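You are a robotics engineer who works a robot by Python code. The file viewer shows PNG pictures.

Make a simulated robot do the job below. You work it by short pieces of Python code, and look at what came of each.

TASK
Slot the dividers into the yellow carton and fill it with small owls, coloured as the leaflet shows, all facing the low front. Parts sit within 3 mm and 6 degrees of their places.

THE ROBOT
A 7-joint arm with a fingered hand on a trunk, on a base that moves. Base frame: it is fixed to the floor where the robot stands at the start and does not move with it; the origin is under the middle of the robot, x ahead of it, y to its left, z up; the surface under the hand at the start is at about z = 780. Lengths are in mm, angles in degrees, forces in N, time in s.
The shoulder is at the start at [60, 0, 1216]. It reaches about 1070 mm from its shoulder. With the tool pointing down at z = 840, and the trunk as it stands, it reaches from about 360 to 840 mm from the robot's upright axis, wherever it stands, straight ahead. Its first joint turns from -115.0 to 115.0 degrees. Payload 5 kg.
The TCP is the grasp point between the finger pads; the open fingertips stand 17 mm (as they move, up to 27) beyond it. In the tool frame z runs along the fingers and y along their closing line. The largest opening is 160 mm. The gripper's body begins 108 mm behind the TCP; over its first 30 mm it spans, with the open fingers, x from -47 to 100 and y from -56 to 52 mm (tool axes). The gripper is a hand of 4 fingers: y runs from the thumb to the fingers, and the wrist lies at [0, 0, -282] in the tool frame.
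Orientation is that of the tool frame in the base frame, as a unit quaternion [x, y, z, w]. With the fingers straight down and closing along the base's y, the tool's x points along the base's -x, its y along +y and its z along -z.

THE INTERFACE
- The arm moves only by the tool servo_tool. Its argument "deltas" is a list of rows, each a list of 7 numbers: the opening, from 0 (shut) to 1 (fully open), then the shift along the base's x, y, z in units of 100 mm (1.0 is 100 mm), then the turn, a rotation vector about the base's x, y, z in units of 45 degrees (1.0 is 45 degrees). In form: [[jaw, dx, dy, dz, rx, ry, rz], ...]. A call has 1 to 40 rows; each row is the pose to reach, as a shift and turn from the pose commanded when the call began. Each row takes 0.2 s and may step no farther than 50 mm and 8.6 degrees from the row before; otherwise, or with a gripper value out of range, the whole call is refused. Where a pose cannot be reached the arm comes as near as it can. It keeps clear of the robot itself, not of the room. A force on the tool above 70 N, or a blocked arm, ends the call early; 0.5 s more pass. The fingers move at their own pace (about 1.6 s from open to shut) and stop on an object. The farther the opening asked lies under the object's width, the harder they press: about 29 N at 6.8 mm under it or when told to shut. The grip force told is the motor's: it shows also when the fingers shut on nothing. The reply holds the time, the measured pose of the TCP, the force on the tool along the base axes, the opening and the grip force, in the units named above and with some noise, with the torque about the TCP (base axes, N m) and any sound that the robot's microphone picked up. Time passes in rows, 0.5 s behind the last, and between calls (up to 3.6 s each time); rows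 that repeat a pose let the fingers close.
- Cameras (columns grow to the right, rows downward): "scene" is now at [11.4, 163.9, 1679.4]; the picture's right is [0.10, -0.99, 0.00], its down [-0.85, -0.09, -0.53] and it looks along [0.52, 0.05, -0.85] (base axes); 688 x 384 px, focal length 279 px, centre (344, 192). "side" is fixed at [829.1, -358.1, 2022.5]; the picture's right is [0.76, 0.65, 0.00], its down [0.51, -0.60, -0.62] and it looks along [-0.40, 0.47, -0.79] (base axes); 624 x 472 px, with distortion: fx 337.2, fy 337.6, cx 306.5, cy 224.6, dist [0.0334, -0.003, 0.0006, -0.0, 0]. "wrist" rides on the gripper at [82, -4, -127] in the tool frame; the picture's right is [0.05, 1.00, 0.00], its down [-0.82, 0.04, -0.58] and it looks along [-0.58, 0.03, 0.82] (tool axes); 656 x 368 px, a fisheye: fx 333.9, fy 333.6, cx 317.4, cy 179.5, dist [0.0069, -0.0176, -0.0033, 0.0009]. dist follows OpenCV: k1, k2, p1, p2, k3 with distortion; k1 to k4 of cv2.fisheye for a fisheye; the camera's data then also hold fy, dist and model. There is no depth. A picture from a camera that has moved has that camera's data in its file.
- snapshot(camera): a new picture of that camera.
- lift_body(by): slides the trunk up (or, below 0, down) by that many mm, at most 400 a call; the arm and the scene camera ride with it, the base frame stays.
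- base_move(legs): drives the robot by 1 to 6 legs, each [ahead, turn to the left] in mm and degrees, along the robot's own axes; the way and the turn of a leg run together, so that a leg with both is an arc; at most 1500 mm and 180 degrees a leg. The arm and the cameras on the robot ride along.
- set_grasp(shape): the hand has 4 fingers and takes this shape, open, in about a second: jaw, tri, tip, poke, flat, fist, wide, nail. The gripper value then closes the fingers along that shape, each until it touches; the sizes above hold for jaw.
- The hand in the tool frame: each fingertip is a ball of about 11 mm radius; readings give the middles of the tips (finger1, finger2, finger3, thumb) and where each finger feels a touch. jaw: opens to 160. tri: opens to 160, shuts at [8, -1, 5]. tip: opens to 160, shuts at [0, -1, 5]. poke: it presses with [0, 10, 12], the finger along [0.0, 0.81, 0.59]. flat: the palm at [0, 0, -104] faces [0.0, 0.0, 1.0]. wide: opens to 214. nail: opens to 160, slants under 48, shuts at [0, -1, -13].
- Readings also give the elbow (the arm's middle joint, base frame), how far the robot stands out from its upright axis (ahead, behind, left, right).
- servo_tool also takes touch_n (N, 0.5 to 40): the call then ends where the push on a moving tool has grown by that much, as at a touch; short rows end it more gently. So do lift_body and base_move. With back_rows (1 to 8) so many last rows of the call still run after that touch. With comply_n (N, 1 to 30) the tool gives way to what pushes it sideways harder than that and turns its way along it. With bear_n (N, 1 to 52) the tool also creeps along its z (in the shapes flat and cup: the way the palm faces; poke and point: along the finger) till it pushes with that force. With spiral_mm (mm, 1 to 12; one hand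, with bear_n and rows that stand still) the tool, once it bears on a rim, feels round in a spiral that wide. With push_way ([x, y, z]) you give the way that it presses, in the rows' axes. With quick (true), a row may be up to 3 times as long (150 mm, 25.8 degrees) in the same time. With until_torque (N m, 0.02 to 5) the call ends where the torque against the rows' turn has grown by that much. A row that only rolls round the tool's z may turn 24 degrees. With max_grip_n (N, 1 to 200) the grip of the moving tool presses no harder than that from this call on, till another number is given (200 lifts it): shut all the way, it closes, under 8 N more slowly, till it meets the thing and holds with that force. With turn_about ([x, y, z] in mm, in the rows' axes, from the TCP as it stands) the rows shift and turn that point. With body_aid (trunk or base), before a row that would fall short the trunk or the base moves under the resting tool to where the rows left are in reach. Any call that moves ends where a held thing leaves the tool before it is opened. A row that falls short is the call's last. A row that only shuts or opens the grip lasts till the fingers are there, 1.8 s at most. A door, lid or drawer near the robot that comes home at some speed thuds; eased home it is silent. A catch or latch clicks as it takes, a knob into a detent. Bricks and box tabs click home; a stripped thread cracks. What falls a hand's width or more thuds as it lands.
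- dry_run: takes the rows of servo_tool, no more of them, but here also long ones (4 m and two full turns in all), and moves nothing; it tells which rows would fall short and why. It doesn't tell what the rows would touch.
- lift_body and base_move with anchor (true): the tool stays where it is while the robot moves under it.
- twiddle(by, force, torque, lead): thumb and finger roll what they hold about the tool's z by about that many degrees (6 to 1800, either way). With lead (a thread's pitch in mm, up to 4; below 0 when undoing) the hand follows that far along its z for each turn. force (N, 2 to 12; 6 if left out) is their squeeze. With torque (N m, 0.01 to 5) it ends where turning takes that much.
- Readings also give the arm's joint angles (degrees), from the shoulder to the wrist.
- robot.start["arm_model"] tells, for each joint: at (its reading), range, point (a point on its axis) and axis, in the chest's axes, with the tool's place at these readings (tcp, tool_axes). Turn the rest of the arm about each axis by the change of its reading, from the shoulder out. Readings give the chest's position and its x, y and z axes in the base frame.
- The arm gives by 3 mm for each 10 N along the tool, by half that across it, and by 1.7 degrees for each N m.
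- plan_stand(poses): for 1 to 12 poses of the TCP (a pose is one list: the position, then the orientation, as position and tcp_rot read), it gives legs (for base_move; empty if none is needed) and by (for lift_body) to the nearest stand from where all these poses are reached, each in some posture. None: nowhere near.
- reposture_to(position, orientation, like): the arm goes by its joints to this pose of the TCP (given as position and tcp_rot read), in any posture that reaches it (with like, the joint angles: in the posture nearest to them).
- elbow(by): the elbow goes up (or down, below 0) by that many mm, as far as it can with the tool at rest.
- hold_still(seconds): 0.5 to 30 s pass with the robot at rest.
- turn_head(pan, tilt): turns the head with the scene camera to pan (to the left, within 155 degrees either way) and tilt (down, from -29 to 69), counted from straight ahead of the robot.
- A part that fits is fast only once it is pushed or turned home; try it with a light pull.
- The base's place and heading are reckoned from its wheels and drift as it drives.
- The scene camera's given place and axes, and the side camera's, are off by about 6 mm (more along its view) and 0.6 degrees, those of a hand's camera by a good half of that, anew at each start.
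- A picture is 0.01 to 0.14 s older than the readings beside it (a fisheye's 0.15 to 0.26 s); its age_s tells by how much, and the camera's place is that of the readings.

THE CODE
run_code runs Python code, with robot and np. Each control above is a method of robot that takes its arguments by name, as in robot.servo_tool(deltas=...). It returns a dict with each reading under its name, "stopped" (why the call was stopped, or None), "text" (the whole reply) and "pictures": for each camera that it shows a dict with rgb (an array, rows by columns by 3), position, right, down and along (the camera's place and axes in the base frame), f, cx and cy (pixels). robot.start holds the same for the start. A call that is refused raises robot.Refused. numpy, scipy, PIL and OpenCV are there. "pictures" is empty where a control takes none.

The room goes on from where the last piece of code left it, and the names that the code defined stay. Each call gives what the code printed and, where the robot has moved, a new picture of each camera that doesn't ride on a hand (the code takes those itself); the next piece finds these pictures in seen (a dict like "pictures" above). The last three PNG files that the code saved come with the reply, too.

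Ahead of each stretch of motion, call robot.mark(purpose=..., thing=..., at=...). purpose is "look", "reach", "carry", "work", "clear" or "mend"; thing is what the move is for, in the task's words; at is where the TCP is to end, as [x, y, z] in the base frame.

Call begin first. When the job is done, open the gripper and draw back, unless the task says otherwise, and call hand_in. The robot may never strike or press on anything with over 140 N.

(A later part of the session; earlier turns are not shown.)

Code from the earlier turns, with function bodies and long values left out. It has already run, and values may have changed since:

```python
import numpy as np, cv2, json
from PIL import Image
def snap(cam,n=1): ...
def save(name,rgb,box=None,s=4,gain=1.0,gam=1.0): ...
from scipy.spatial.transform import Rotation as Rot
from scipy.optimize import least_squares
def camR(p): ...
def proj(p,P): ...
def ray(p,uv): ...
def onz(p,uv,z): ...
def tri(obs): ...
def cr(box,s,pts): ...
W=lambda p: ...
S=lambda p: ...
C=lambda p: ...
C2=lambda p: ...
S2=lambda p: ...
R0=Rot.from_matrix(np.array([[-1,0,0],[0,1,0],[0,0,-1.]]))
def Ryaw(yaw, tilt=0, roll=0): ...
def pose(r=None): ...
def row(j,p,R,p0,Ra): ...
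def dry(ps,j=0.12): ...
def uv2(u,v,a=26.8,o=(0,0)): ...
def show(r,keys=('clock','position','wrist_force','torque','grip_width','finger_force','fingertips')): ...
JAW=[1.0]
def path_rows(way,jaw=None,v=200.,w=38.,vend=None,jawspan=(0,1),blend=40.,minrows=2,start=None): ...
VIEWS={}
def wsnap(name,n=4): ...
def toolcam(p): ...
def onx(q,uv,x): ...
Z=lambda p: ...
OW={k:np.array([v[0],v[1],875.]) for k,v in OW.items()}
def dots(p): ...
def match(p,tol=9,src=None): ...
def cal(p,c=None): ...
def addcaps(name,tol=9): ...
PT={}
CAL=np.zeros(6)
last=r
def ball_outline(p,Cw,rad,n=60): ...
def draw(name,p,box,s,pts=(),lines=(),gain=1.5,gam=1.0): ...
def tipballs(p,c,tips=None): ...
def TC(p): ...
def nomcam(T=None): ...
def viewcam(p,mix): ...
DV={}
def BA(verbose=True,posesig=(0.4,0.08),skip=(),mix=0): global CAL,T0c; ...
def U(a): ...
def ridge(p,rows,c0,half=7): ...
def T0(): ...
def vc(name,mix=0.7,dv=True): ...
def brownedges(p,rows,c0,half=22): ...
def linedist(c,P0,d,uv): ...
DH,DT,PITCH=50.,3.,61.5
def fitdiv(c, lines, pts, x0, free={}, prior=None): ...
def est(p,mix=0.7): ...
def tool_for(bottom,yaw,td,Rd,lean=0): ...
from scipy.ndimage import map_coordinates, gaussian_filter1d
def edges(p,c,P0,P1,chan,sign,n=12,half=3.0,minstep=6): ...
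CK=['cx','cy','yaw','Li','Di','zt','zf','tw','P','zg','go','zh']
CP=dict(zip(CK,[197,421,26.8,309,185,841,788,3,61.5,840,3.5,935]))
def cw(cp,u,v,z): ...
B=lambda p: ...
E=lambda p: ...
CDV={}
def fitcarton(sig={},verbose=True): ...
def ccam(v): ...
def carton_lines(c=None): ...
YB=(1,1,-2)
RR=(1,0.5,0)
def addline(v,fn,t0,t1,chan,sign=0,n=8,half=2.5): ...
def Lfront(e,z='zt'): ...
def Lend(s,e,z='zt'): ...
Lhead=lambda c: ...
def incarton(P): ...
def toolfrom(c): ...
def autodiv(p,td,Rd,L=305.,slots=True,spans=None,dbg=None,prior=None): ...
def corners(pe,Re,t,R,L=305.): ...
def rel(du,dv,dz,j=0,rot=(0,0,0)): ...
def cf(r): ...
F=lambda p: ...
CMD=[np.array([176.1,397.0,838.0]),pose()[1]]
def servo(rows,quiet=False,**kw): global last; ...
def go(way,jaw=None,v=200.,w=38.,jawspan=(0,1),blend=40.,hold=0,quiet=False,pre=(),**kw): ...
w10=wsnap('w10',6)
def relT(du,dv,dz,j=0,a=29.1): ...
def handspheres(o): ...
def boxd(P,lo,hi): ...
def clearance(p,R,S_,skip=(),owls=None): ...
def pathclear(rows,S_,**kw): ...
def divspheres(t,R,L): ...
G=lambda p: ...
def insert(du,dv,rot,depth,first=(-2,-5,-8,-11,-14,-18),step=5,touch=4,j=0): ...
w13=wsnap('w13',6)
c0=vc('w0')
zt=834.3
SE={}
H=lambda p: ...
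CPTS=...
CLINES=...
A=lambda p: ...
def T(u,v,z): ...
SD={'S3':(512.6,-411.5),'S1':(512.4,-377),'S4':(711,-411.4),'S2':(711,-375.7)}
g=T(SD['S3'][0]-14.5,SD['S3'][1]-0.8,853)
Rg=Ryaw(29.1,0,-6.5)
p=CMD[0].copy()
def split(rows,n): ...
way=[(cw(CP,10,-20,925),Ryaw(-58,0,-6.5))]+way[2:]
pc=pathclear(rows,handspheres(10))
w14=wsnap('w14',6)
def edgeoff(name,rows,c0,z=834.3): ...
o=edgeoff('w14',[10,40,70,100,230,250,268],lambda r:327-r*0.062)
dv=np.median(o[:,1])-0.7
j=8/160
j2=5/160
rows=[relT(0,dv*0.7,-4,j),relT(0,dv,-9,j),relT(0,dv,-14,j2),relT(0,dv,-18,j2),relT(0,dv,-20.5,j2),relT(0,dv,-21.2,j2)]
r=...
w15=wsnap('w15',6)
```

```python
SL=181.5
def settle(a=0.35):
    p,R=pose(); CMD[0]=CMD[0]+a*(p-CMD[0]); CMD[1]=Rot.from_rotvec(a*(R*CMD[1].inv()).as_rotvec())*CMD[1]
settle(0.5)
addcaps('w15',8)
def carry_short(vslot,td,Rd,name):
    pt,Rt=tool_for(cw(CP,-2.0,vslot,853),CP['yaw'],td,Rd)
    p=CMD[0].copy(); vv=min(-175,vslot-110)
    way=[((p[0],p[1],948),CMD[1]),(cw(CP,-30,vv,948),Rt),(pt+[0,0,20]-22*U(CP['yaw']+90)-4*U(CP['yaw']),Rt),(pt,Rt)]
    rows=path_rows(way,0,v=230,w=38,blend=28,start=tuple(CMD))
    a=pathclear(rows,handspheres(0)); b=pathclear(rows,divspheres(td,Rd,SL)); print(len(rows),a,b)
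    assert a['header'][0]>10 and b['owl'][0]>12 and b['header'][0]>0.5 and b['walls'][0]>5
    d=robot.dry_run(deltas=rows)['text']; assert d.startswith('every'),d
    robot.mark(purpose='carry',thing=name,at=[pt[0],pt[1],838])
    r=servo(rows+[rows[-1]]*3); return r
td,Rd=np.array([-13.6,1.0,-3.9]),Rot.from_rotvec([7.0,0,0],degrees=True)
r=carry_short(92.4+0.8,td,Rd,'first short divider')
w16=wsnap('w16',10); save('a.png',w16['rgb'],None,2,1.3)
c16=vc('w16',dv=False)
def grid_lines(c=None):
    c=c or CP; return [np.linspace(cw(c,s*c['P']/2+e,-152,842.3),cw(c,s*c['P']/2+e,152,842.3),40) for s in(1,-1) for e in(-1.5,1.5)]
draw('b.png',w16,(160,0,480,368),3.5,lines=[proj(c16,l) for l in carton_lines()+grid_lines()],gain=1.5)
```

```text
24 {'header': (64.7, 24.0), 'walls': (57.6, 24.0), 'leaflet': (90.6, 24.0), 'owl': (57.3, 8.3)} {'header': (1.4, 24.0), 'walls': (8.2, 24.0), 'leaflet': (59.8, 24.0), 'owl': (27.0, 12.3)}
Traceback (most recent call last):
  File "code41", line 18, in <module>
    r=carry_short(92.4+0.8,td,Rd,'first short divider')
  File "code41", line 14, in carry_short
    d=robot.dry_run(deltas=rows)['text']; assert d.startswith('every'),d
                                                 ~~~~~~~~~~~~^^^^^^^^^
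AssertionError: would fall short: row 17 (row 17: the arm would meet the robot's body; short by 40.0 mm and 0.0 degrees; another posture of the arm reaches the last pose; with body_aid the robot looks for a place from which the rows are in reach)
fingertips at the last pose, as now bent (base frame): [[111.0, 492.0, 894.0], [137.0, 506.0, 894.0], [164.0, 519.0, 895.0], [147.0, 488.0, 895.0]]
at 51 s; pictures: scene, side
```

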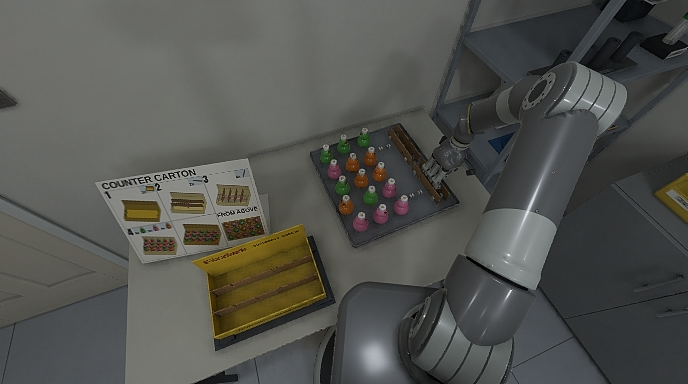

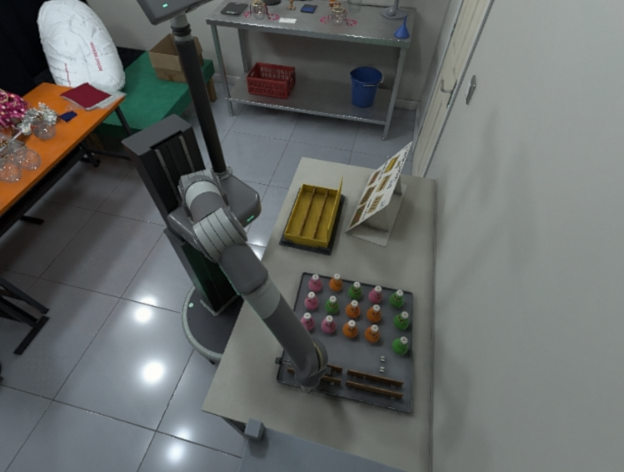

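```python
import io,contextlib
def drytxt(rows): return robot.dry_run(deltas=[[float(x) for x in r_] for r_ in rows])['text'].split('\n')[0]
pt,Rt=tool_for(cw(CP,-2.0,93.2,853),CP['yaw'],td,Rd); p=CMD[0].copy()
for u_,z_ in [(-30,948),(-20,948),(-20,935),(-20,920),(0,1000),(30,1000),(-20,1000)]:
    way=[((p[0],p[1],948),CMD[1]),(cw(CP,u_+60,-290,max(z_,945)),Rt),(cw(CP,u_,-175,z_),Rt),(cw(CP,-20,60,max(z_-30,915)),Rt),(pt,Rt)]
    rows=path_rows(way,0,v=230,w=38,blend=28,start=tuple(CMD)); t=drytxt(rows)
    print(u_,z_,t[:140])
    import re
    m=re.search(r'row (\d+)',t)
    if m and 'short' in t: print('    at',incarton(CMD[0]+100*np.array(rows[int(m.group(1))-1][1:4])))
print(last['joint angles'],last['elbow'])
```

```text
-30 948 every row is in reach
-20 948 every row is in reach
-20 935 every row is in reach
-20 920 every row is in reach
0 1000 every row is in reach
30 1000 every row is in reach
-20 1000 every row is in reach
[25.7, 57.2, 16.8, 87.4, -27.0, 48.9, -136.7] [375.7, -140.7, 1396.0]
at 51 s; pictures: scene, side
```

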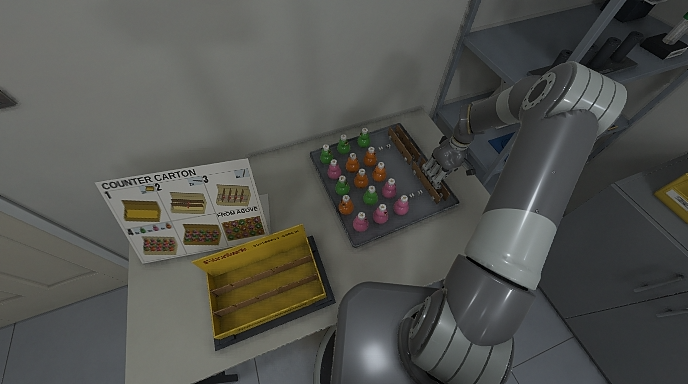

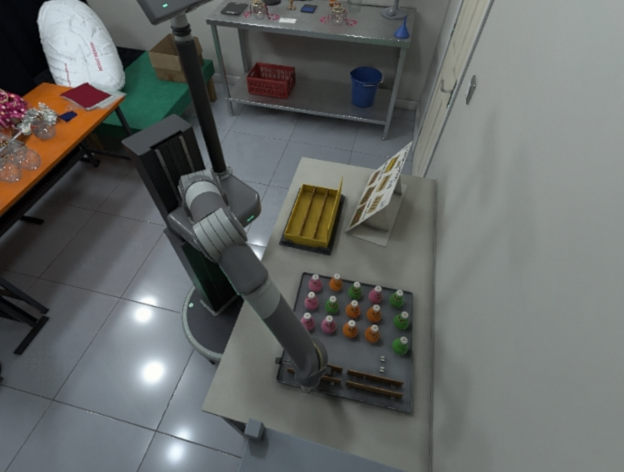

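```python
def carry_short(vslot,td,Rd,name,zl=948):
    pt,Rt=tool_for(cw(CP,-2.0,vslot,853),CP['yaw'],td,Rd)
    p=CMD[0].copy()
    way=[((p[0],p[1],zl),CMD[1]),(cw(CP,45,-300,945),Rt),(cw(CP,-24,-200,935),Rt),(pt+[0,0,18]-22*U(CP['yaw']+90)-4*U(CP['yaw']),Rt),(pt,Rt)]
    rows=path_rows(way,0,v=230,w=38,blend=25,start=tuple(CMD))
    a=pathclear(rows,handspheres(0)); b=pathclear(rows,divspheres(td,Rd,SL)); print(len(rows),a,b)
    assert a['header'][0]>10 and b['owl'][0]>12 and b['header'][0]>0.5 and b['walls'][0]>5
    d=drytxt(rows); assert d.startswith('every'),d
    robot.mark(purpose='carry',thing=name,at=[pt[0],pt[1],838])
    r=servo(rows+[rows[-1]]*3); return r
r=carry_short(92.4+0.8,td,Rd,'first short divider'); print(r['joint angles'])
w16=wsnap('w16',10); save('a.png',w16['rgb'],None,2,1.3)
c16=vc('w16',dv=False)
def grid_lines(c=None):
    c=c or CP; return [np.linspace(cw(c,s*c['P']/2+e,-152,842.3),cw(c,s*c['P']/2+e,152,842.3),40) for s in(1,-1) for e in(-1.5,1.5)]
draw('b.png',w16,(160,0,480,368),3.5,lines=[proj(c16,l) for l in carton_lines()+grid_lines()],gain=1.5)
```

```text
24 {'header': (64.7, 24.0), 'walls': (57.6, 24.0), 'leaflet': (90.6, 24.0), 'owl': (55.1, 10.3)} {'header': (1.4, 24.0), 'walls': (8.2, 24.0), 'leaflet': (59.8, 24.0), 'owl': (24.1, 12.3)}
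stopped: None | ypr [26.87, -0.1, 6.81] | {'clock': 56.2, 'position': [141.8, 498.7, 899.6], 'wrist_force': [-0.5, 0.7, 0.4], 'torque': [-0.03, -0.01, -0.02], 'grip_width': 0.0, 'finger_force': 29.2, 'fingertips': [[30.4, 8.6, 5.4], [0.4, 9.5, 6.1], [-29.8, 8.7, 5.6], [0.3, -10.7, 2.8]]}
    ['touch: [[30.1, 1.3, 4.7], [0.0, 0.9, 4.4], [-30.1, 0.9, 5.0], [0.3, -2.6, 4.1]]']
   read-cmd [-0.82  1.8   0.59] [-0.12 -0.17  0.21]
[-66.3, 36.7, 13.9, 116.3, -16.8, 26.4, -37.2]
at 56 s; pictures: scene, side, a.png, b.png
```

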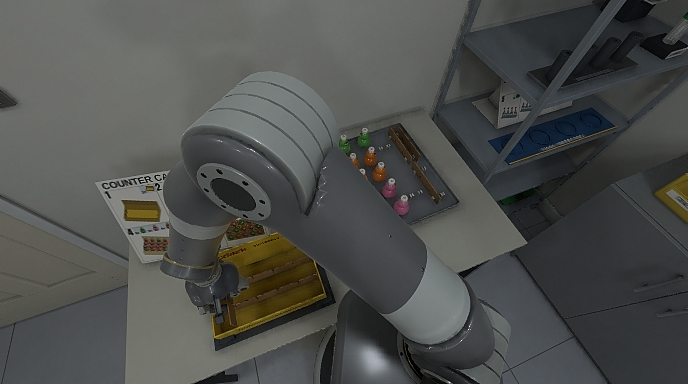

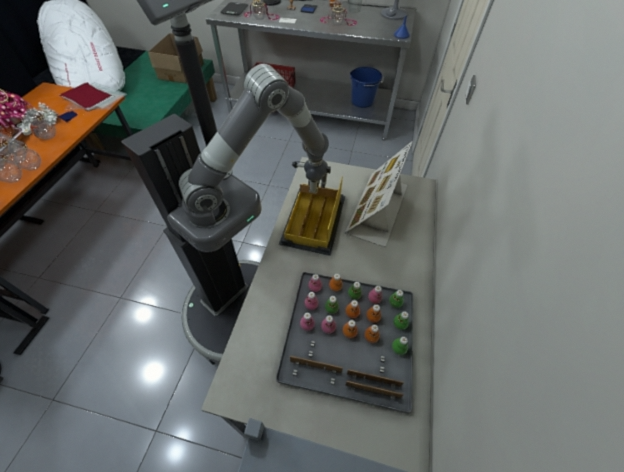

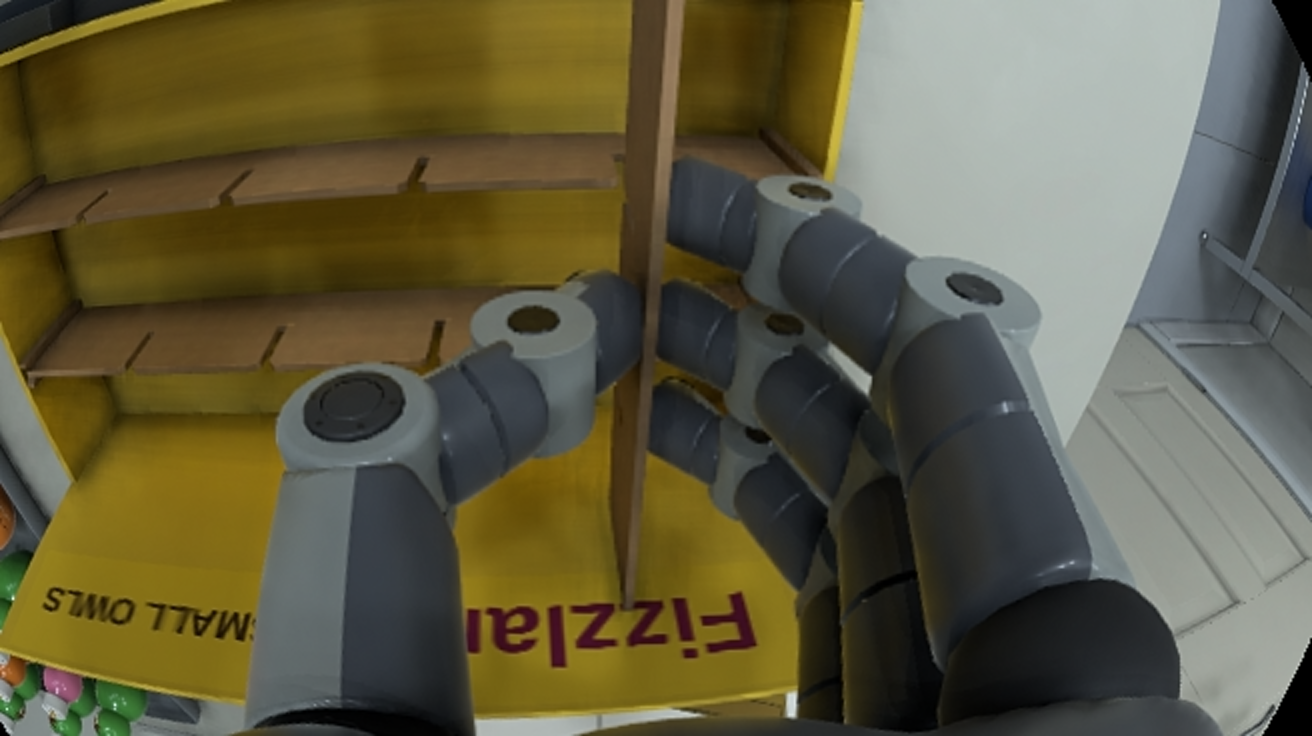

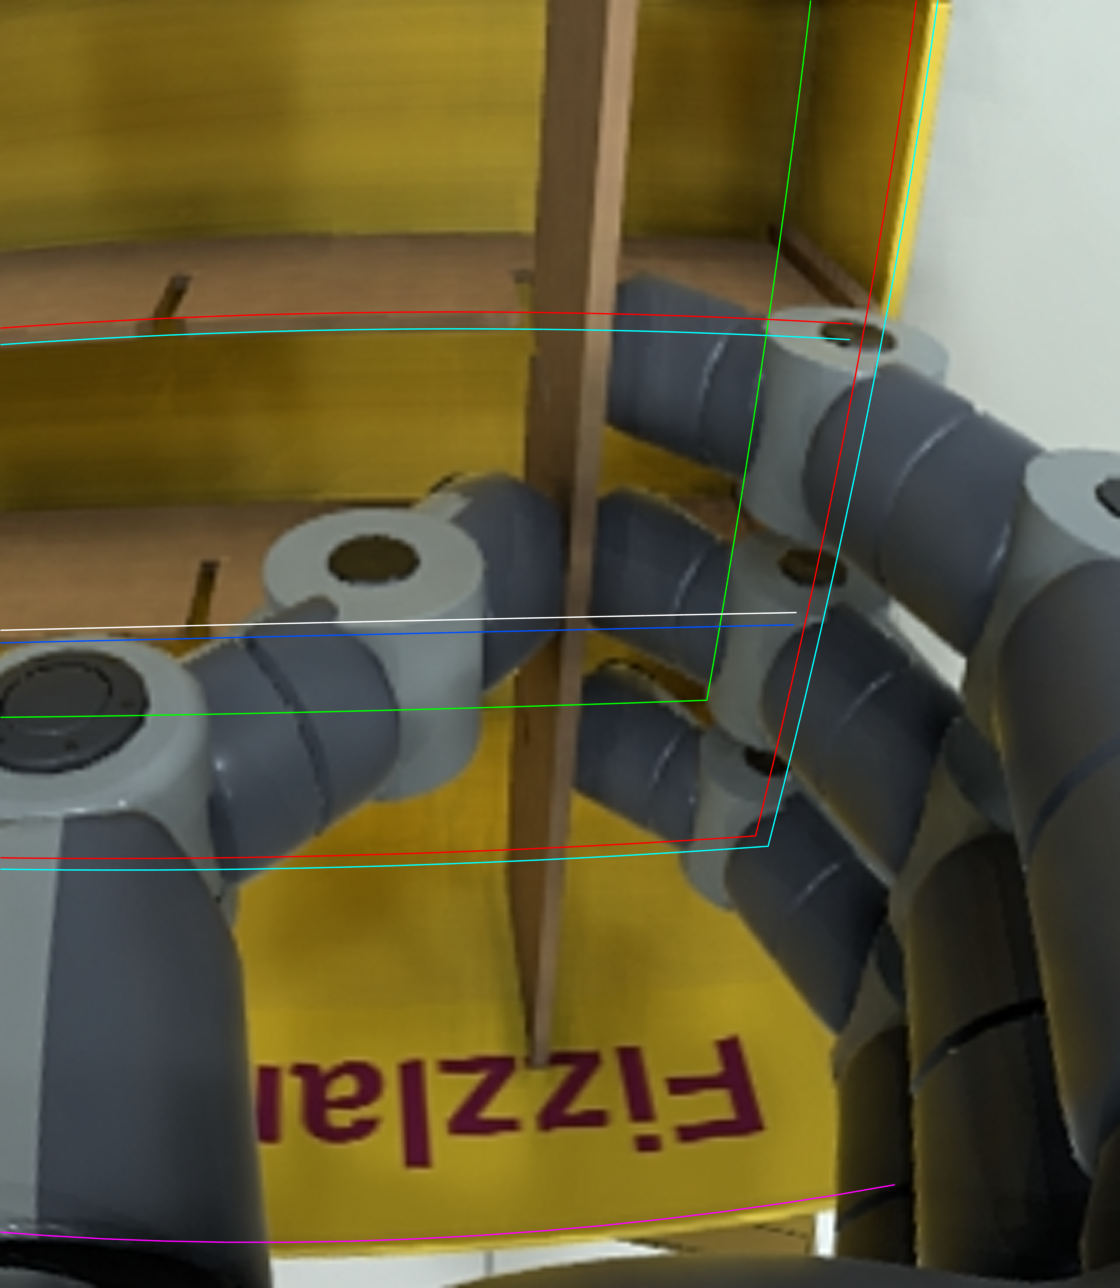

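```python
CK+=['of','ob','uf','ub']; CP.update(of=0.3,ob=1.5,uf=0.,ub=0.)
def Lslot(row,k):
    s=-1 if row=='f' else 1
    return lambda c:((s*c['P']/2+c['u'+row]-1.5,k*c['P']+c['o'+row],c['zf']+28),(s*c['P']/2+c['u'+row]-1.5,k*c['P']+c['o'+row],c['zf']+42))
def addslot(v,row,k):
    fn=Lslot(row,k); a,b=fn(CP); c=ccam(v); im=np.asarray(VIEWS[v]['rgb'],float)[...,2]; out=[]
    for t in(0.1,0.4,0.7):
        P=np.array(a)*(1-t)+np.array(b)*t; s=np.arange(-8,8.01,0.1)
        uv=proj(c,[cw(CP,P[0],P[1]+x,P[2]) for x in s]); pr=map_coordinates(im,[uv[:,1],uv[:,0]],order=1,mode='nearest')
        base=np.linspace(pr[:20].mean(),pr[-20:].mean(),len(s)); d=np.clip((base-pr)/base,0,None)
        if d.max()<0.3 or abs(pr[:20].mean()/pr[-20:].mean()-1)>0.3: continue
        w=np.clip(d/d.max()-0.3,0,0.4); x=(w*s).sum()/w.sum(); out.append(proj(c,cw(CP,P[0],P[1]+x,P[2]))[0])
    if len(out)>=2: CLINES.append((v,fn,np.array(out)))
    return np.array(out).reshape(-1,2)
def Llong(row,e,z):
    s=-1 if row=='f' else 1
    return lambda c:((s*c['P']/2+c['u'+row]+e,-c['Li']/2,c['zf']+z),(s*c['P']/2+c['u'+row]+e,c['Li']/2,c['zf']+z))
def fitcarton(sig={},verbose=True,only=None):
    vs=sorted({o[0] for o in CPTS}|{o[0] for o in CLINES}); VC={v:viewcam(VIEWS[v],0.7) for v in vs}
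    def f(x,full=False):
        c=dict(zip(CK,x)); dv=x[len(CK):].reshape(-1,6); cams={v:cal(VC[v],CAL+dv[i]) for i,v in enumerate(vs)}
        r1=[(proj(cams[v],cw(c,*fn(c)))[0]-uv)/sg for v,fn,uv,sg in CPTS]
        r2=[]
        for v,fn,uv in CLINES:
            a,b=fn(c); a=cw(c,*a); b=cw(c,*b); r2.append(linedist(cams[v],a,(b-a)/np.linalg.norm(b-a),uv)/(0.3*np.sqrt(max(len(uv),3)/3)))
        if full: return r1,r2
        pr=[(c['P']-61.5)/0.2,(c['tw']-3)/0.5,(c['zg']-c['zt'])/2,(c['Di']-185)/3,c['of']/1.2,c['ob']/1.2,c['uf']/0.3,c['ub']/0.3]
        pv=[np.r_[dv[i,:3]/sig.get(v,(0.6,0.1))[0],dv[i,3:]/sig.get(v,(0.6,0.1))[1]] for i,v in enumerate(vs)]
        return np.concatenate(r1+r2+[pr]+pv)
    s=least_squares(f,np.r_[[CP[k] for k in CK],np.ravel([CDV.get(v,np.zeros(6)) for v in vs])],loss='soft_l1',f_scale=2,max_nfev=25)
    sd=np.sqrt(np.diag(np.linalg.inv(s.jac.T@s.jac)))
    CP.update(zip(CK,s.x)); print('cost',round(s.cost,1),{k:(round(CP[k],2),round(d,2)) for k,d in zip(CK,sd)})
    for i,v in enumerate(vs):
        CDV[v]=s.x[len(CK):].reshape(-1,6)[i]
        if only is None or v==only: print(v,CDV[v])
    if verbose:
        r1,r2=f(s.x,True); print([(round(r.mean(),1),round(r.std(),1),len(r)) for r,l in zip(r2,CLINES) if only is None or l[0]==only])
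v='w16'; n0=len(CLINES)
e=[addslot(v,'f',k) for k in(0.5,-0.5,-1.5)]+[addslot(v,'b',k) for k in(0.5,-0.5,-1.5)]
fitcarton({'w7':(1.2,0.15)},True,v)
BL=(0,0,1)
e+=[addline(v,Lend(1,1),0.03,0.3,YB,0,half=3.5),addline(v,Lend(1,0),0.03,0.28,RR,0,half=2.5),addline(v,Lfront(0),0.05,0.4,RR,0,half=2),
    addline(v,Llong('f',1.5,50),0.15,0.75,BL,0,10),addline(v,Llong('f',-1.5,0),0.15,0.75,BL,0,10),addline(v,Llong('b',1.5,50),0.05,0.38,BL,0,8),addline(v,Llong('b',-1.5,0),0.1,0.6,BL,0,10),
    addline(v,Lhead,0.05,0.42,YB,0),addline(v,Lhead,0.7,0.9,YB,0)]
fitcarton({'w7':(1.2,0.15)},True,v)
draw('a.png',w16,(0,0,460,368),3,pts=[x for x in e if len(x)],gain=1.5)
td16,Rd16=autodiv(w16,td,Rd,L=SL,slots=False,spans={'b':[(62,25),(-50,-98)],'r':[(66,45),(-62,-92)],'l':[(66,25),(-25,-90)]},dbg='b.png')
```

```text
cost 64.3 {'cx': (197.94, 0.39), 'cy': (421.42, 0.46), 'yaw': (26.63, 0.07), 'Li': (307.96, 1.15), 'Di': (183.44, 0.66), 'zt': (843.33, 0.61), 'zf': (792.3, 0.75), 'tw': (3.81, 0.11), 'P': (61.68, 0.18), 'zg': (843.09, 0.63), 'go': (4.58, 0.14), 'zh': (936.97, 0.87), 'of': (1.42, 0.79), 'ob': (1.86, 0.78), 'uf': (0.11, 0.25), 'ub': (-0.1, 0.25)}
w16 [-0.8  -0.   -0.1  -0.01 -0.04 -0.03]
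[(-0.0, 0.8, 3), (-0.1, 0.3, 3), (0.1, 1.0, 3), (-0.2, 0.3, 3), (0.0, 0.8, 3), (0.3, 0.8, 3)]
cost 107.4 {'cx': (197.85, 0.39), 'cy': (421.69, 0.44), 'yaw': (26.62, 0.07), 'Li': (309.36, 1.03), 'Di': (184.07, 0.59), 'zt': (842.98, 0.54), 'zf': (791.78, 0.66), 'tw': (3.76, 0.09), 'P': (62.09, 0.21), 'zg': (842.72, 0.56), 'go': (4.66, 0.13), 'zh': (937.14, 0.5), 'of': (0.6, 0.37), 'ob': (0.96, 0.35), 'uf': (0.0, 0.2), 'ub': (-0.06, 0.2)}
w16 [-1.29 -0.26  0.08  0.17  0.05  0.09]
[(-0.1, 0.8, 3), (0.0, 0.3, 3), (0.3, 1.0, 3), (-0.4, 0.3, 3), (0.2, 0.8, 3), (0.7, 0.8, 3), (0.2, 0.1, 8), (-0.2, 0.2, 8), (0.1, 0.3, 5), (-0.1, 0.8, 10), (0.3, 3.6, 5), (-1.0, 1.6, 8), (1.0, 0.4, 5), (0.4, 0.3, 4), (-0.2, 0.3, 8)]
div fit [-2366.12     5.74    -3.9      6.53     0.11    -0.13] n 19 17 20 0 med 0.44 pt res []
at 56 s; pictures: a.png, b.png
```

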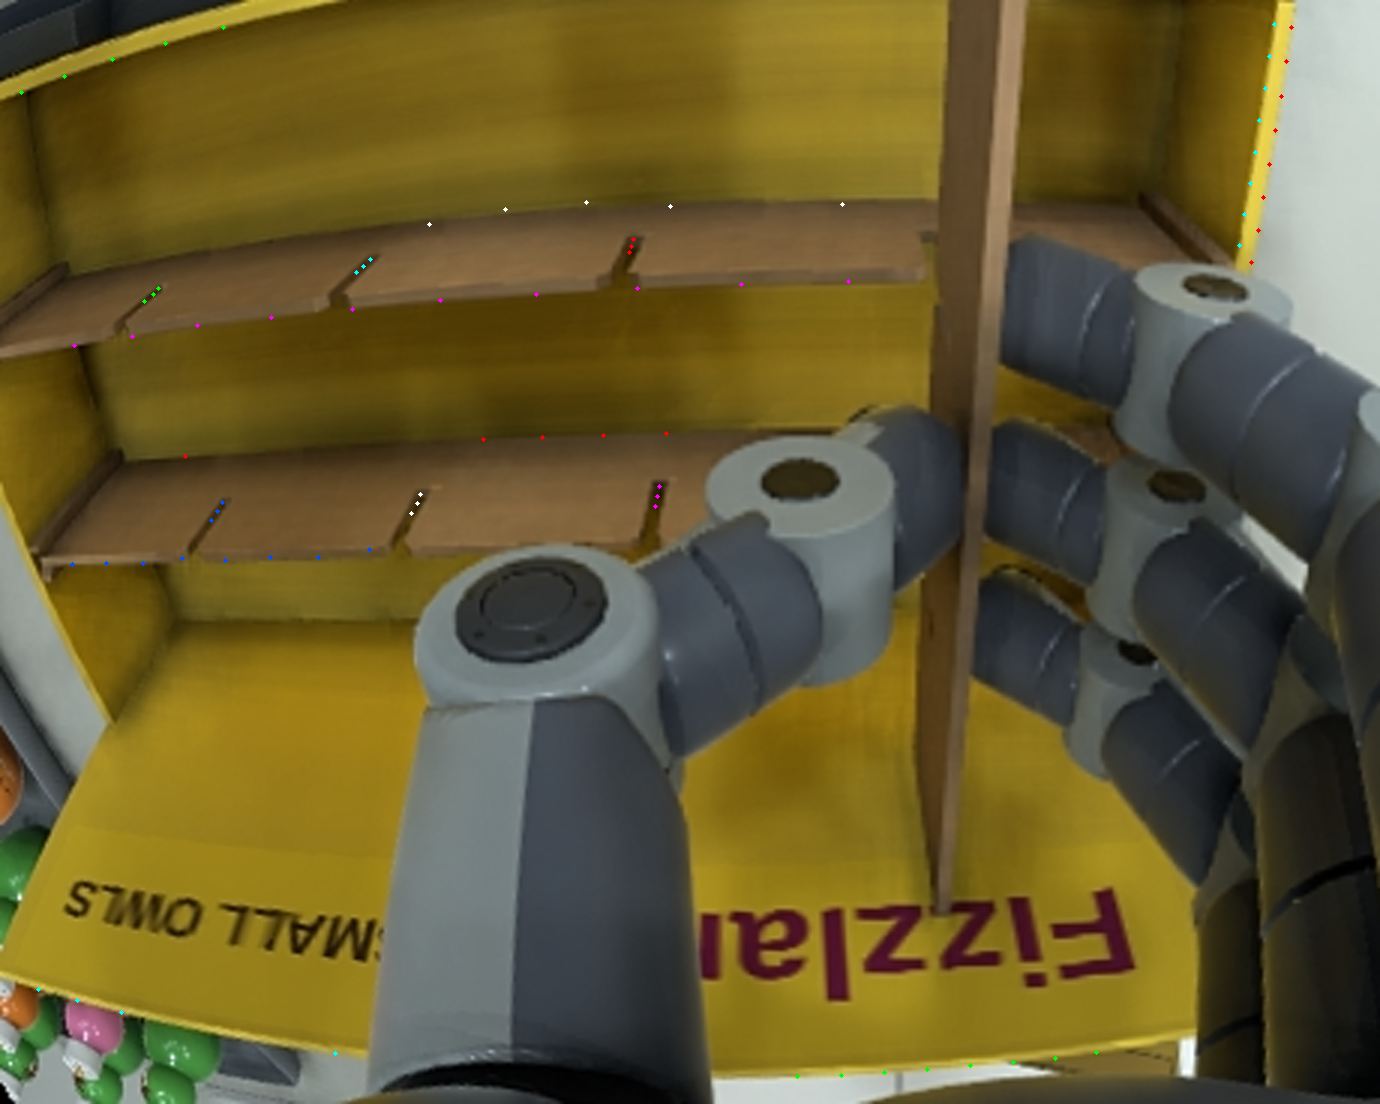

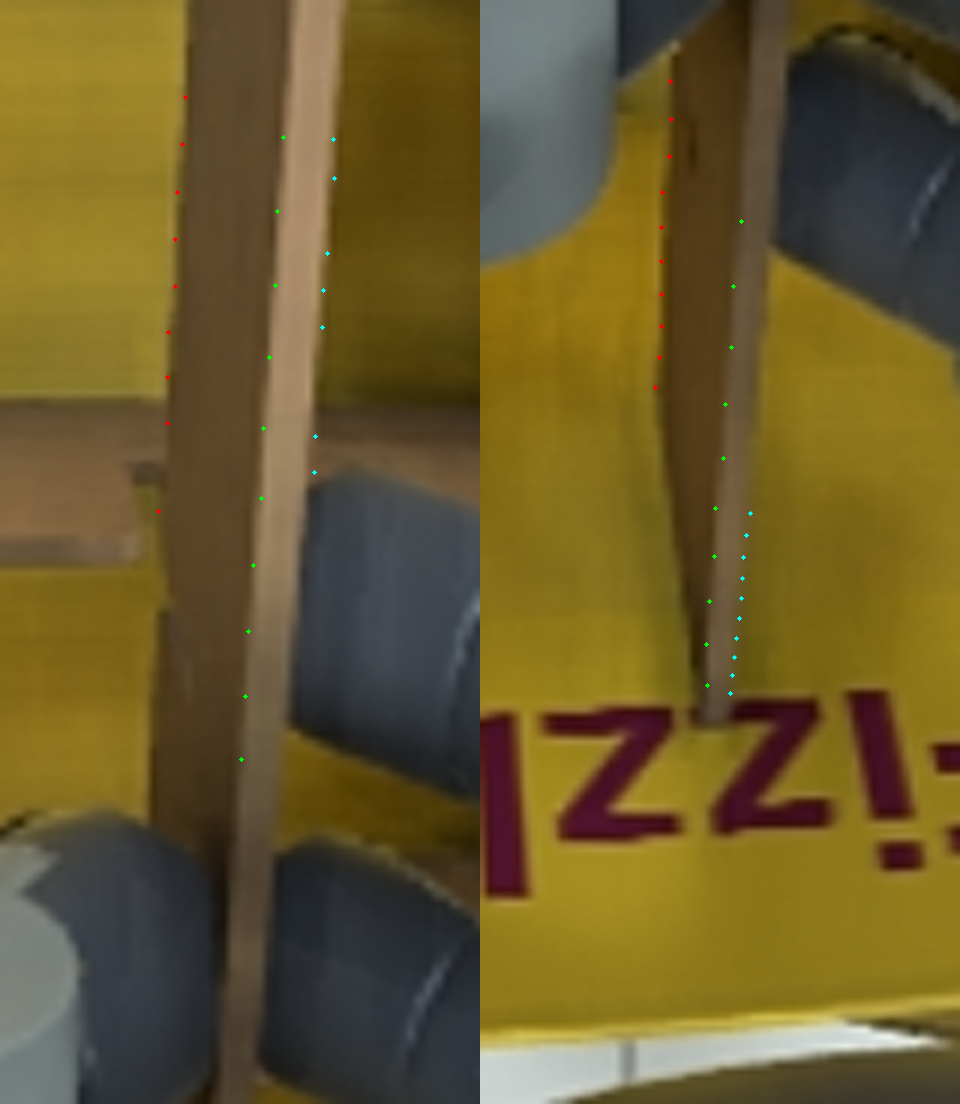

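```python
def prune(th=1.2):
    global CLINES
    keep=[]
    for v,fn,uv in CLINES:
        a,b=fn(CP); a=cw(CP,*a); b=cw(CP,*b); d=linedist(ccam(v),a,(b-a)/np.linalg.norm(b-a),uv)
        g=abs(d-np.median(d))<th
        if g.sum()>=max(2,0.6*len(d)) and abs(np.median(d))<2: keep.append((v,fn,uv[g]))
    CLINES=keep
prune(); fitcarton({'w7':(1.2,0.15)},True,'w16')
def shortfit(p,td,Rd,end=None,dbg=None):
    hc=cal(nomcam()); x0=np.r_[td,Rd.as_rotvec(degrees=True)]; pr=x0.copy()
    sp={'b':[(62,35),(-50,-98)],'r':[(66,48),(-62,-92)],'l':[(66,25),(-25,-90)]}
    for half in (3.0,1.75):
        R=Rot.from_rotvec(x0[3:6],degrees=True); t=x0[:3]; Wd=lambda x,y,z:t+R.apply([x-t[0],y,z])
        eb=np.vstack([edges(p,hc,Wd(a,-1.5,DH),Wd(b,-1.5,DH),(0,1,0),0,10,half) for a,b in sp['b']])
        er=np.vstack([edges(p,hc,Wd(a,1.5,0),Wd(b,1.5,0),(0,0,1),1,10,half,2) for a,b in sp['r']])
        el=np.vstack([edges(p,hc,Wd(a,-1.5,0),Wd(b,-1.5,0),(0,0,1),-1,10,half,2) for a,b in sp['l']])
        def f(x):
            R=Rot.from_rotvec(x[3:6],degrees=True); t=x[:3]; d=R.apply([1,0,0])
            r=[linedist(hc,t+R.apply([0,-1.5,DH]),d,eb)/0.4,linedist(hc,t+R.apply([0,1.5,0]),d,er)/0.4,linedist(hc,t+R.apply([0,-1.5,0]),d,el)/0.5]
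            r.append([(x[0]-pr[0])/0.6,(x[2]-pr[2])/0.6,(x[4]-pr[4])/0.3])
            if end is not None: r.append([(proj(hc,t+R.apply([-SL/2,0,0]))[0,1]-end)/0.4])
            return np.concatenate(r)
        s=least_squares(f,x0,loss='soft_l1'); x0=s.x
    t,R=x0[:3],Rot.from_rotvec(x0[3:6],degrees=True)
    print('short fit',x0,len(eb),len(er),len(el),'med',np.median(abs(s.fun)).round(2),'end row',proj(hc,t+R.apply([-SL/2,0,0]))[0])
    if dbg:
        ln=[proj(hc,np.linspace(t+R.apply(a),t+R.apply(b),30)) for a,b in [((-SL/2,-1.5,DH),(SL/2,-1.5,DH)),((-SL/2,-1.5,DH),(-SL/2,-1.5,0)),((-SL/2,1.5,0),(SL/2,1.5,0)),((-SL/2,1.5,0),(-SL/2,-1.5,0))]]
        Image.fromarray(np.hstack([draw(None,p,(285,0,365,160),6,pts=[eb,er,el],lines=ln),draw(None,p,(275,160,355,320),6,pts=[eb,er,el],lines=ln)])).save(dbg)
    return t,R
shortfit(w16,td,Rd)
td16,Rd16=shortfit(w16,td,Rd,304.25,'a.png')
pe,Re=toolfrom(ccam('w16')); print(corners(pe,Re,td16,Rd16,SL)); print(incarton(pe),incarton(CMD[0]))
print('slots at',1.5*CP['P']+CP['of'],1.5*CP['P']+CP['ob'],'half depth',CP['Di']/2)
```

```text
cost 88.0 {'cx': (197.79, 0.4), 'cy': (421.71, 0.44), 'yaw': (26.6, 0.07), 'Li': (309.68, 1.04), 'Di': (184.28, 0.6), 'zt': (842.74, 0.54), 'zf': (791.49, 0.66), 'tw': (3.77, 0.09), 'P': (62.16, 0.22), 'zg': (842.49, 0.56), 'go': (4.66, 0.13), 'zh': (936.76, 0.51), 'of': (0.34, 0.37), 'ob': (0.99, 0.36), 'uf': (0.11, 0.2), 'ub': (-0.15, 0.21)}
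w16 [-1.3  -0.06  0.03  0.31  0.09  0.08]
[(-0.4, 0.8, 3), (0.3, 0.3, 3), (0.5, 1.0, 3), (-0.3, 0.3, 3), (0.2, 0.8, 3), (0.5, 0.8, 3), (0.2, 0.1, 8), (-0.3, 0.2, 8), (0.1, 0.4, 5), (-0.6, 1.0, 10), (2.6, 0.9, 3), (-0.4, 0.9, 7), (0.5, 0.2, 5), (0.4, 0.3, 4), (-0.2, 0.3, 8)]
short fit [-13.6    0.99  -3.81   6.75   0.09  -0.13] 20 20 20 med 0.39 end row [313.52 304.22]
short fit [-13.61   0.99  -3.82   6.75   0.09  -0.13] 20 20 20 med 0.39 end row [313.52 304.25]
[[-93.17  93.11 853.19]
 [ 88.32  94.43 852.2 ]
 [-92.9   92.94 903.19]
 [ 88.6   94.25 902.2 ]]
[[-15.77  93.01 898.84]] [[-15.65  91.93 899.01]]
slots at 93.58708427234517 94.23333301220197 half depth 92.13820568773458
at 56 s; pictures: a.png
```

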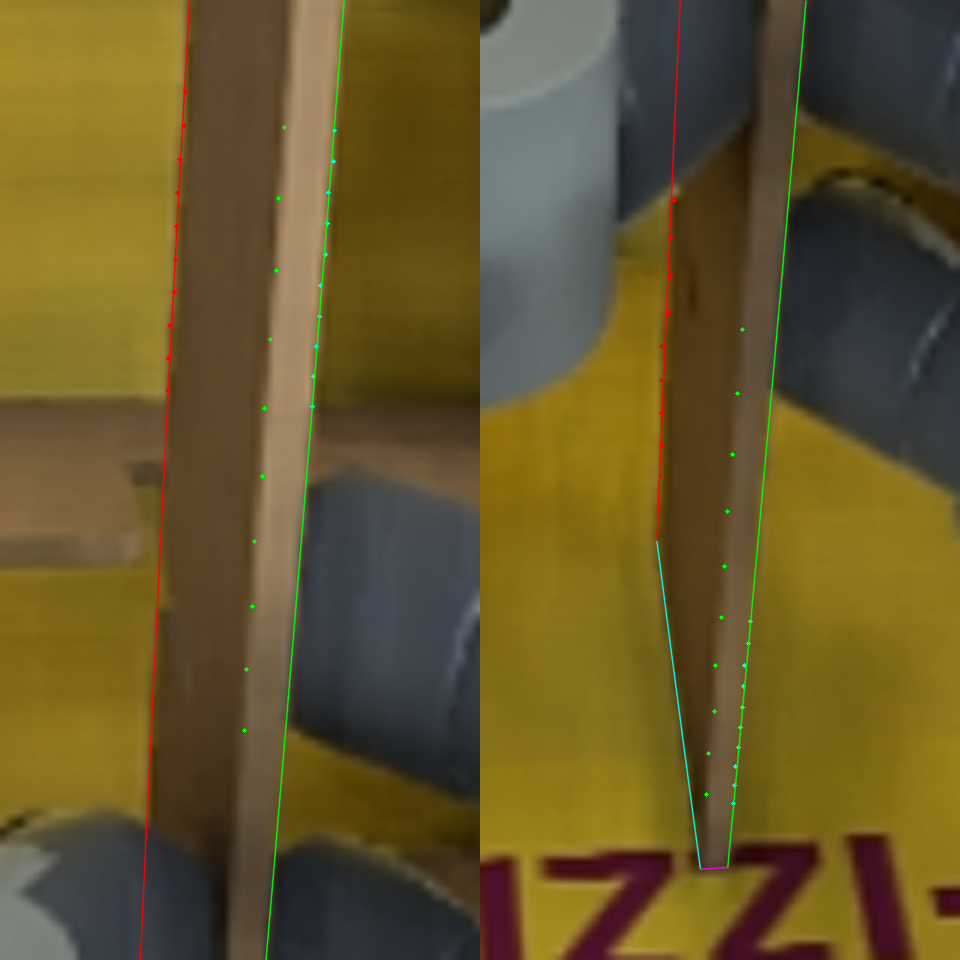

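```python
r=insert(2.3,0.1,(0,0,0),61.5,first=(-2,-5,-8,-11,-14,-18))
w17=wsnap('w17',6); save('a.png',w17['rgb'],None,2,1.3)
```

```text
stopped: stopped in row 16: the force on the tool changed by as much as was asked; the commanded pose now lies on the row's line, as far along as the tool got | ypr [26.87, -0.1, 6.81] | {'clock': 60.1, 'position': [144.2, 498.8, 837.0], 'wrist_force': [-0.7, -0.4, 1.6], 'torque': [0.0, 0.0, 0.0], 'grip_width': 0.0, 'finger_force': 28.8, 'fingertips': [[30.4, 8.6, 5.4], [0.4, 9.5, 6.1], [-30.2, 9.4, 5.3], [0.3, -10.7, 2.8]]}
    ['touch: [[29.9, 0.8, 4.4], [0.6, 0.6, 4.9], [-30.5, 0.9, 4.8], [0.2, -2.8, 4.0]]']
   read-cmd [-0.44  0.78  0.01] [-0.12 -0.17  0.21]
  carton frame: tcp [-13.39  92.92 837.  ] F [-0.81 -0.04  1.6 ] T [0. 0. 0.]
at 60 s; pictures: scene, side, a.png
```

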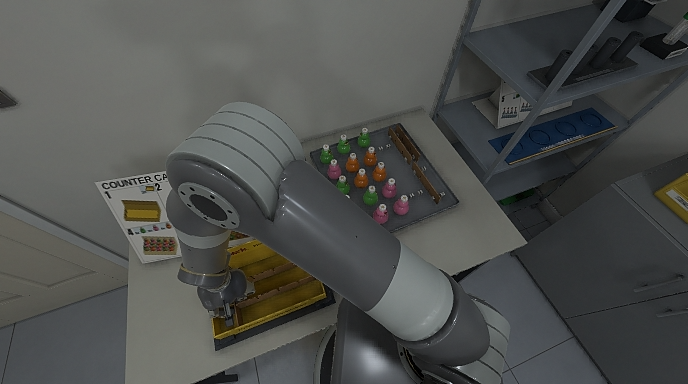

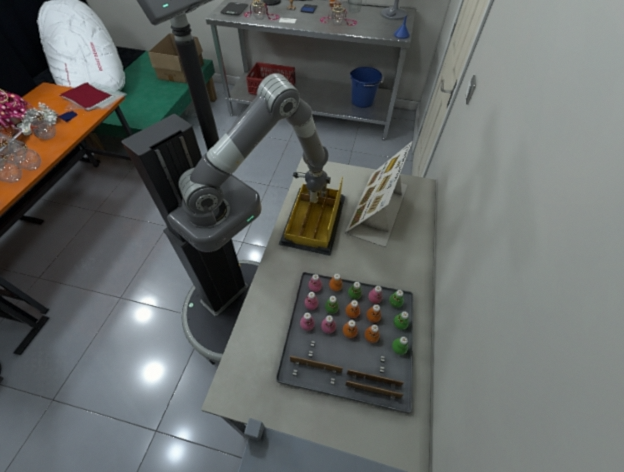

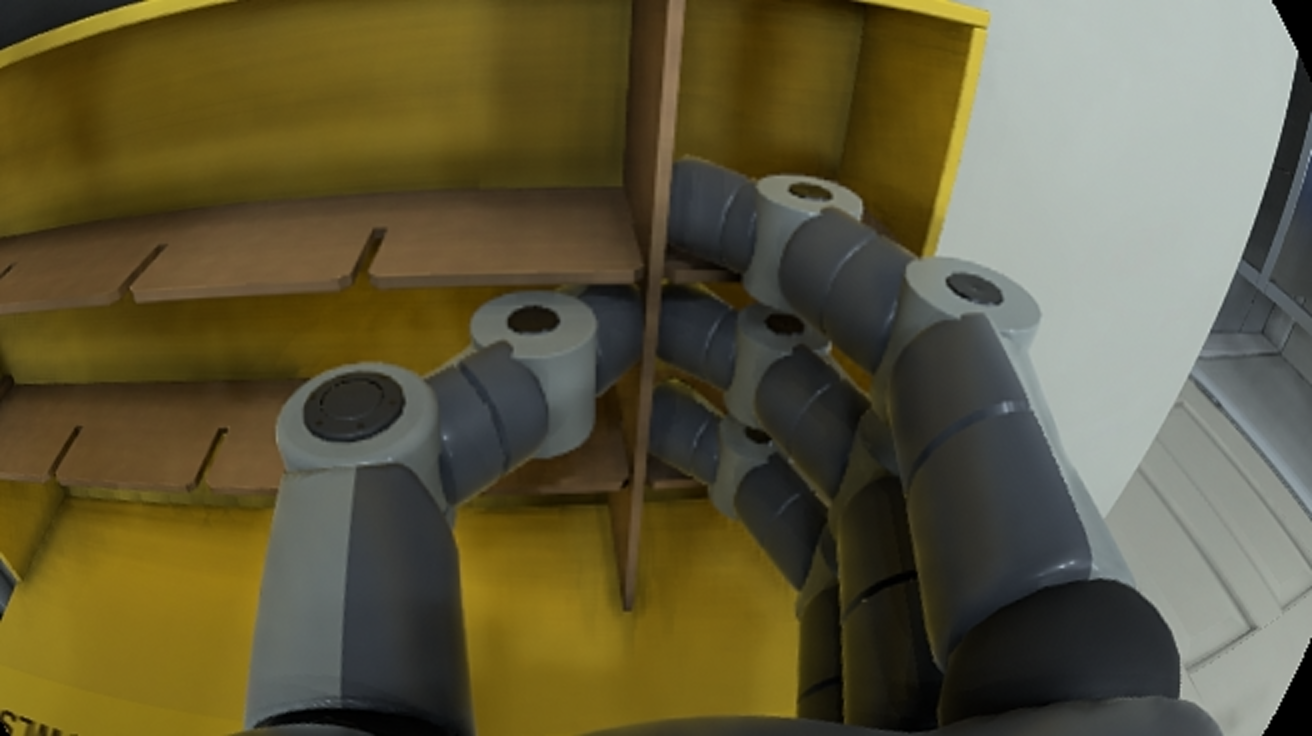

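```python
def release_to_short(key,name,prev,dvv=-0.8):
    j=8/160; p=CMD[0].copy(); v0=incarton(p)[0,1]
    robot.mark(purpose='clear',thing=prev,at=list(p+[0,0,40]))
    go([(p+[0,0,36],CMD[1])],v=120,pre=[[j,0,0,0,0,0,0]]*2,quiet=True)
    g=T(SD[key][0]-14.0,SD[key][1]+dvv,853); Rg=Ryaw(29.1,0,-6.5)
    way=[(cw(CP,-14,v0-25,905),CMD[1]),(cw(CP,-12,-190,925),Rg),(cw(CP,55,-300,930),Rg),(g+[0,0,62],Rg),(g,Rg)]
    rows=path_rows(way,j,v=230,w=38,blend=25,start=tuple(CMD)); pc=pathclear(rows,handspheres(10)); print(len(rows),pc)
    assert pc['header'][0]>5 and pc['owl'][0]>15
    d=drytxt(rows); assert d.startswith('every'),d
    robot.mark(purpose='reach',thing=name,at=[g[0],g[1],831])
    return servo(rows+[rows[-1]]*3)
r=release_to_short('S1','second short divider','first short divider'); settle()
w18=wsnap('w18',6); save('a.png',w18['rgb'],None,2,1.5)
o=edgeoff('w18',[10,40,70,100,230,250,268],lambda r:327-r*0.062); print(o); print(addcaps('w18',8))
```

```text
22 {'header': (51.8, 9.3), 'walls': (42.0, 0.0), 'leaflet': (87.7, 5.7), 'owl': (29.4, 15.7)}
stopped: None | ypr [29.61, 0.16, 6.57] | {'clock': 67.2, 'position': [617.1, -88.9, 854.4], 'wrist_force': [-0.5, -0.5, 0.0], 'torque': [0.04, 0.0, 0.01], 'grip_width': 10.5, 'finger_force': 0.0, 'fingertips': [[29.0, 13.8, 5.7], [0.5, 14.8, 5.4], [-29.9, 15.1, 5.9], [0.0, -16.5, 2.9]]}
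   read-cmd [-2.13 -1.18  1.4 ] [-0.02  0.17  0.51]
[[-67.56   0.24]
 [-53.97   0.92]
 [-39.93   2.45]
 [-25.05   1.32]
 [ 58.21   3.64]
 [ 76.13   3.72]
 [ 94.34   3.8 ]]
{'r1c0': array([650.06, 130.71,   2.93]), 'r1c1': array([606.28, 220.86,   2.69]), 'r2c0': array([594.52, 120.63,   4.74]), 'r2c1': array([547.72, 231.38,   3.79])}
at 67 s; pictures: scene, side, a.png
```

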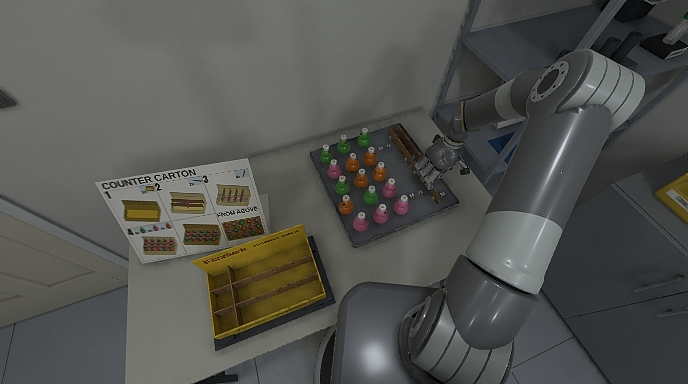

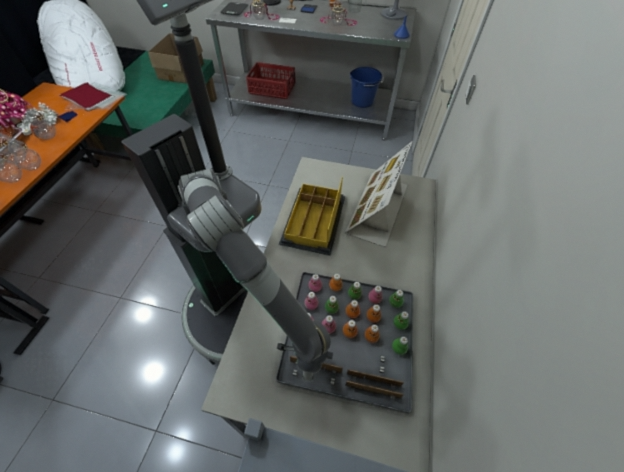

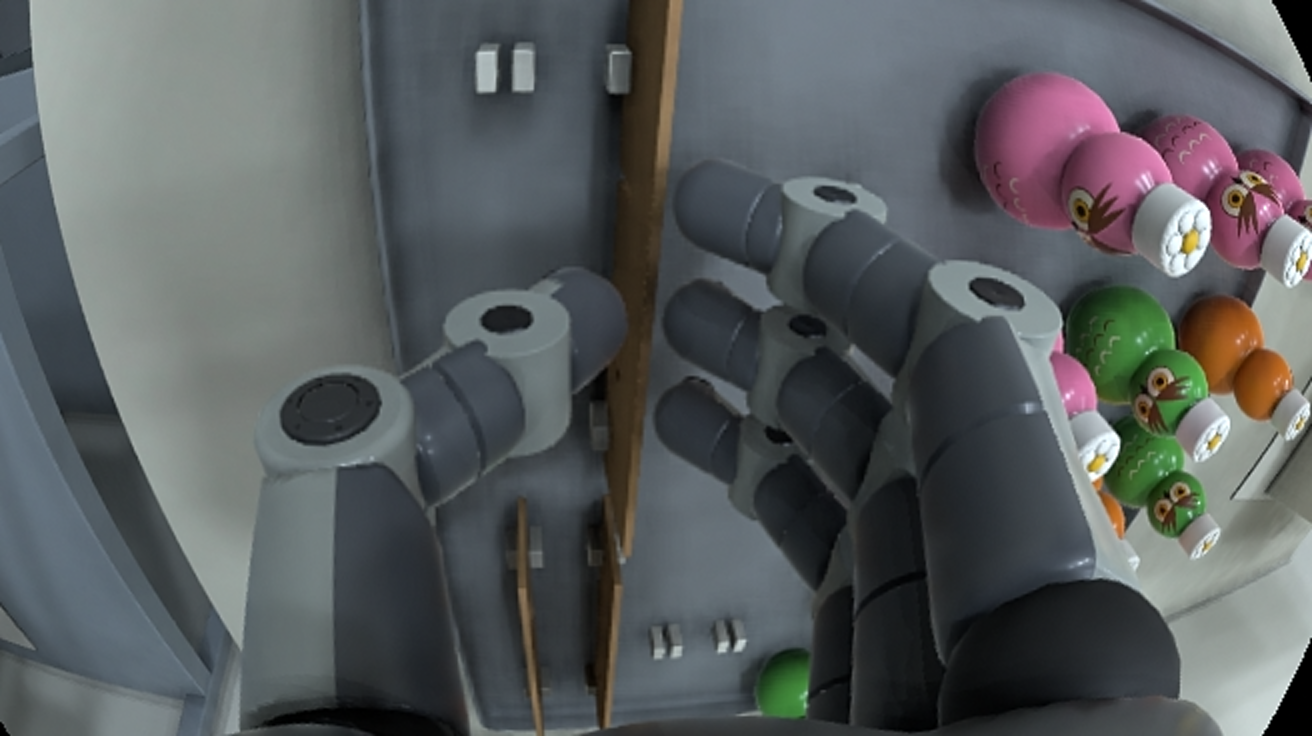

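```python
def capfix(name,sig=(1.0,0.15),tol=8,src=None):
    """camera of a view, corrected by the known caps"""
    p=VIEWS[name]; base=viewcam(p,0.7); src=src or OW
    d=dots(p); c=cal(base); m={}
    for k,X in src.items():
        if k in PT or k in KNOWN:
            e=np.linalg.norm(d[:,:2]-proj(c,X)[0],axis=1) if len(d) else [99]
            if np.min(e)<tol: m[k]=d[np.argmin(e),:2]
    if not m: return c,m
    X=np.array([src[k] for k in m]);uv=np.array(list(m.values()))
    s=least_squares(lambda x:np.r_[((proj(cal(base,CAL+x),X)-uv)/0.4).ravel(),x[:3]/sig[0],x[3:]/sig[1]],np.zeros(6),loss='soft_l1')
    DV[name]=s.x
    return cal(base,CAL+s.x),m
KNOWN=set()
def edgeoff(name,rows,c0,z=834.3,half=5):
    p=VIEWS[name]; c,m=capfix(name); pe,Re=toolfrom(c)
    print('tool',pe@U(29.1),pe@U(119.1),pe[2],'cmd',CMD[0]@U(29.1),CMD[0]@U(119.1),CMD[0][2],'yaw',(Re*R0.inv()).as_euler('ZYX',degrees=True))
    P=onz(c,ridge(p,rows,c0,half),z); return np.c_[(P-pe)@U(29.1),(P-pe)@U(119.1)],c,pe
o,c,pe=edgeoff('w18',[10,40,70,100,230,250,268],lambda r:337-r*0.085); print(o)
save('a.png',w18['rgb'],(290,240,340,300),16,2)
P=onz(c,Z((626,555)),834.3)[0]; print(P@U(29.1),P@U(119.1))
```

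```text
tool 496.9925768470929 -377.8161038284589 854.361834397221 cmd 497.549368230438 -377.79856986051607 853.49 yaw [29.53  0.15  6.6 ]
[[-67.78   4.13]
 [-54.07   4.15]
 [-39.89   3.98]
 [-24.97   3.43]
 [ 58.53   3.68]
 [ 76.49   3.75]
 [ 94.74   3.82]]
602.0324390984059 -374.10487336716005
at 67 s; pictures: a.png
```

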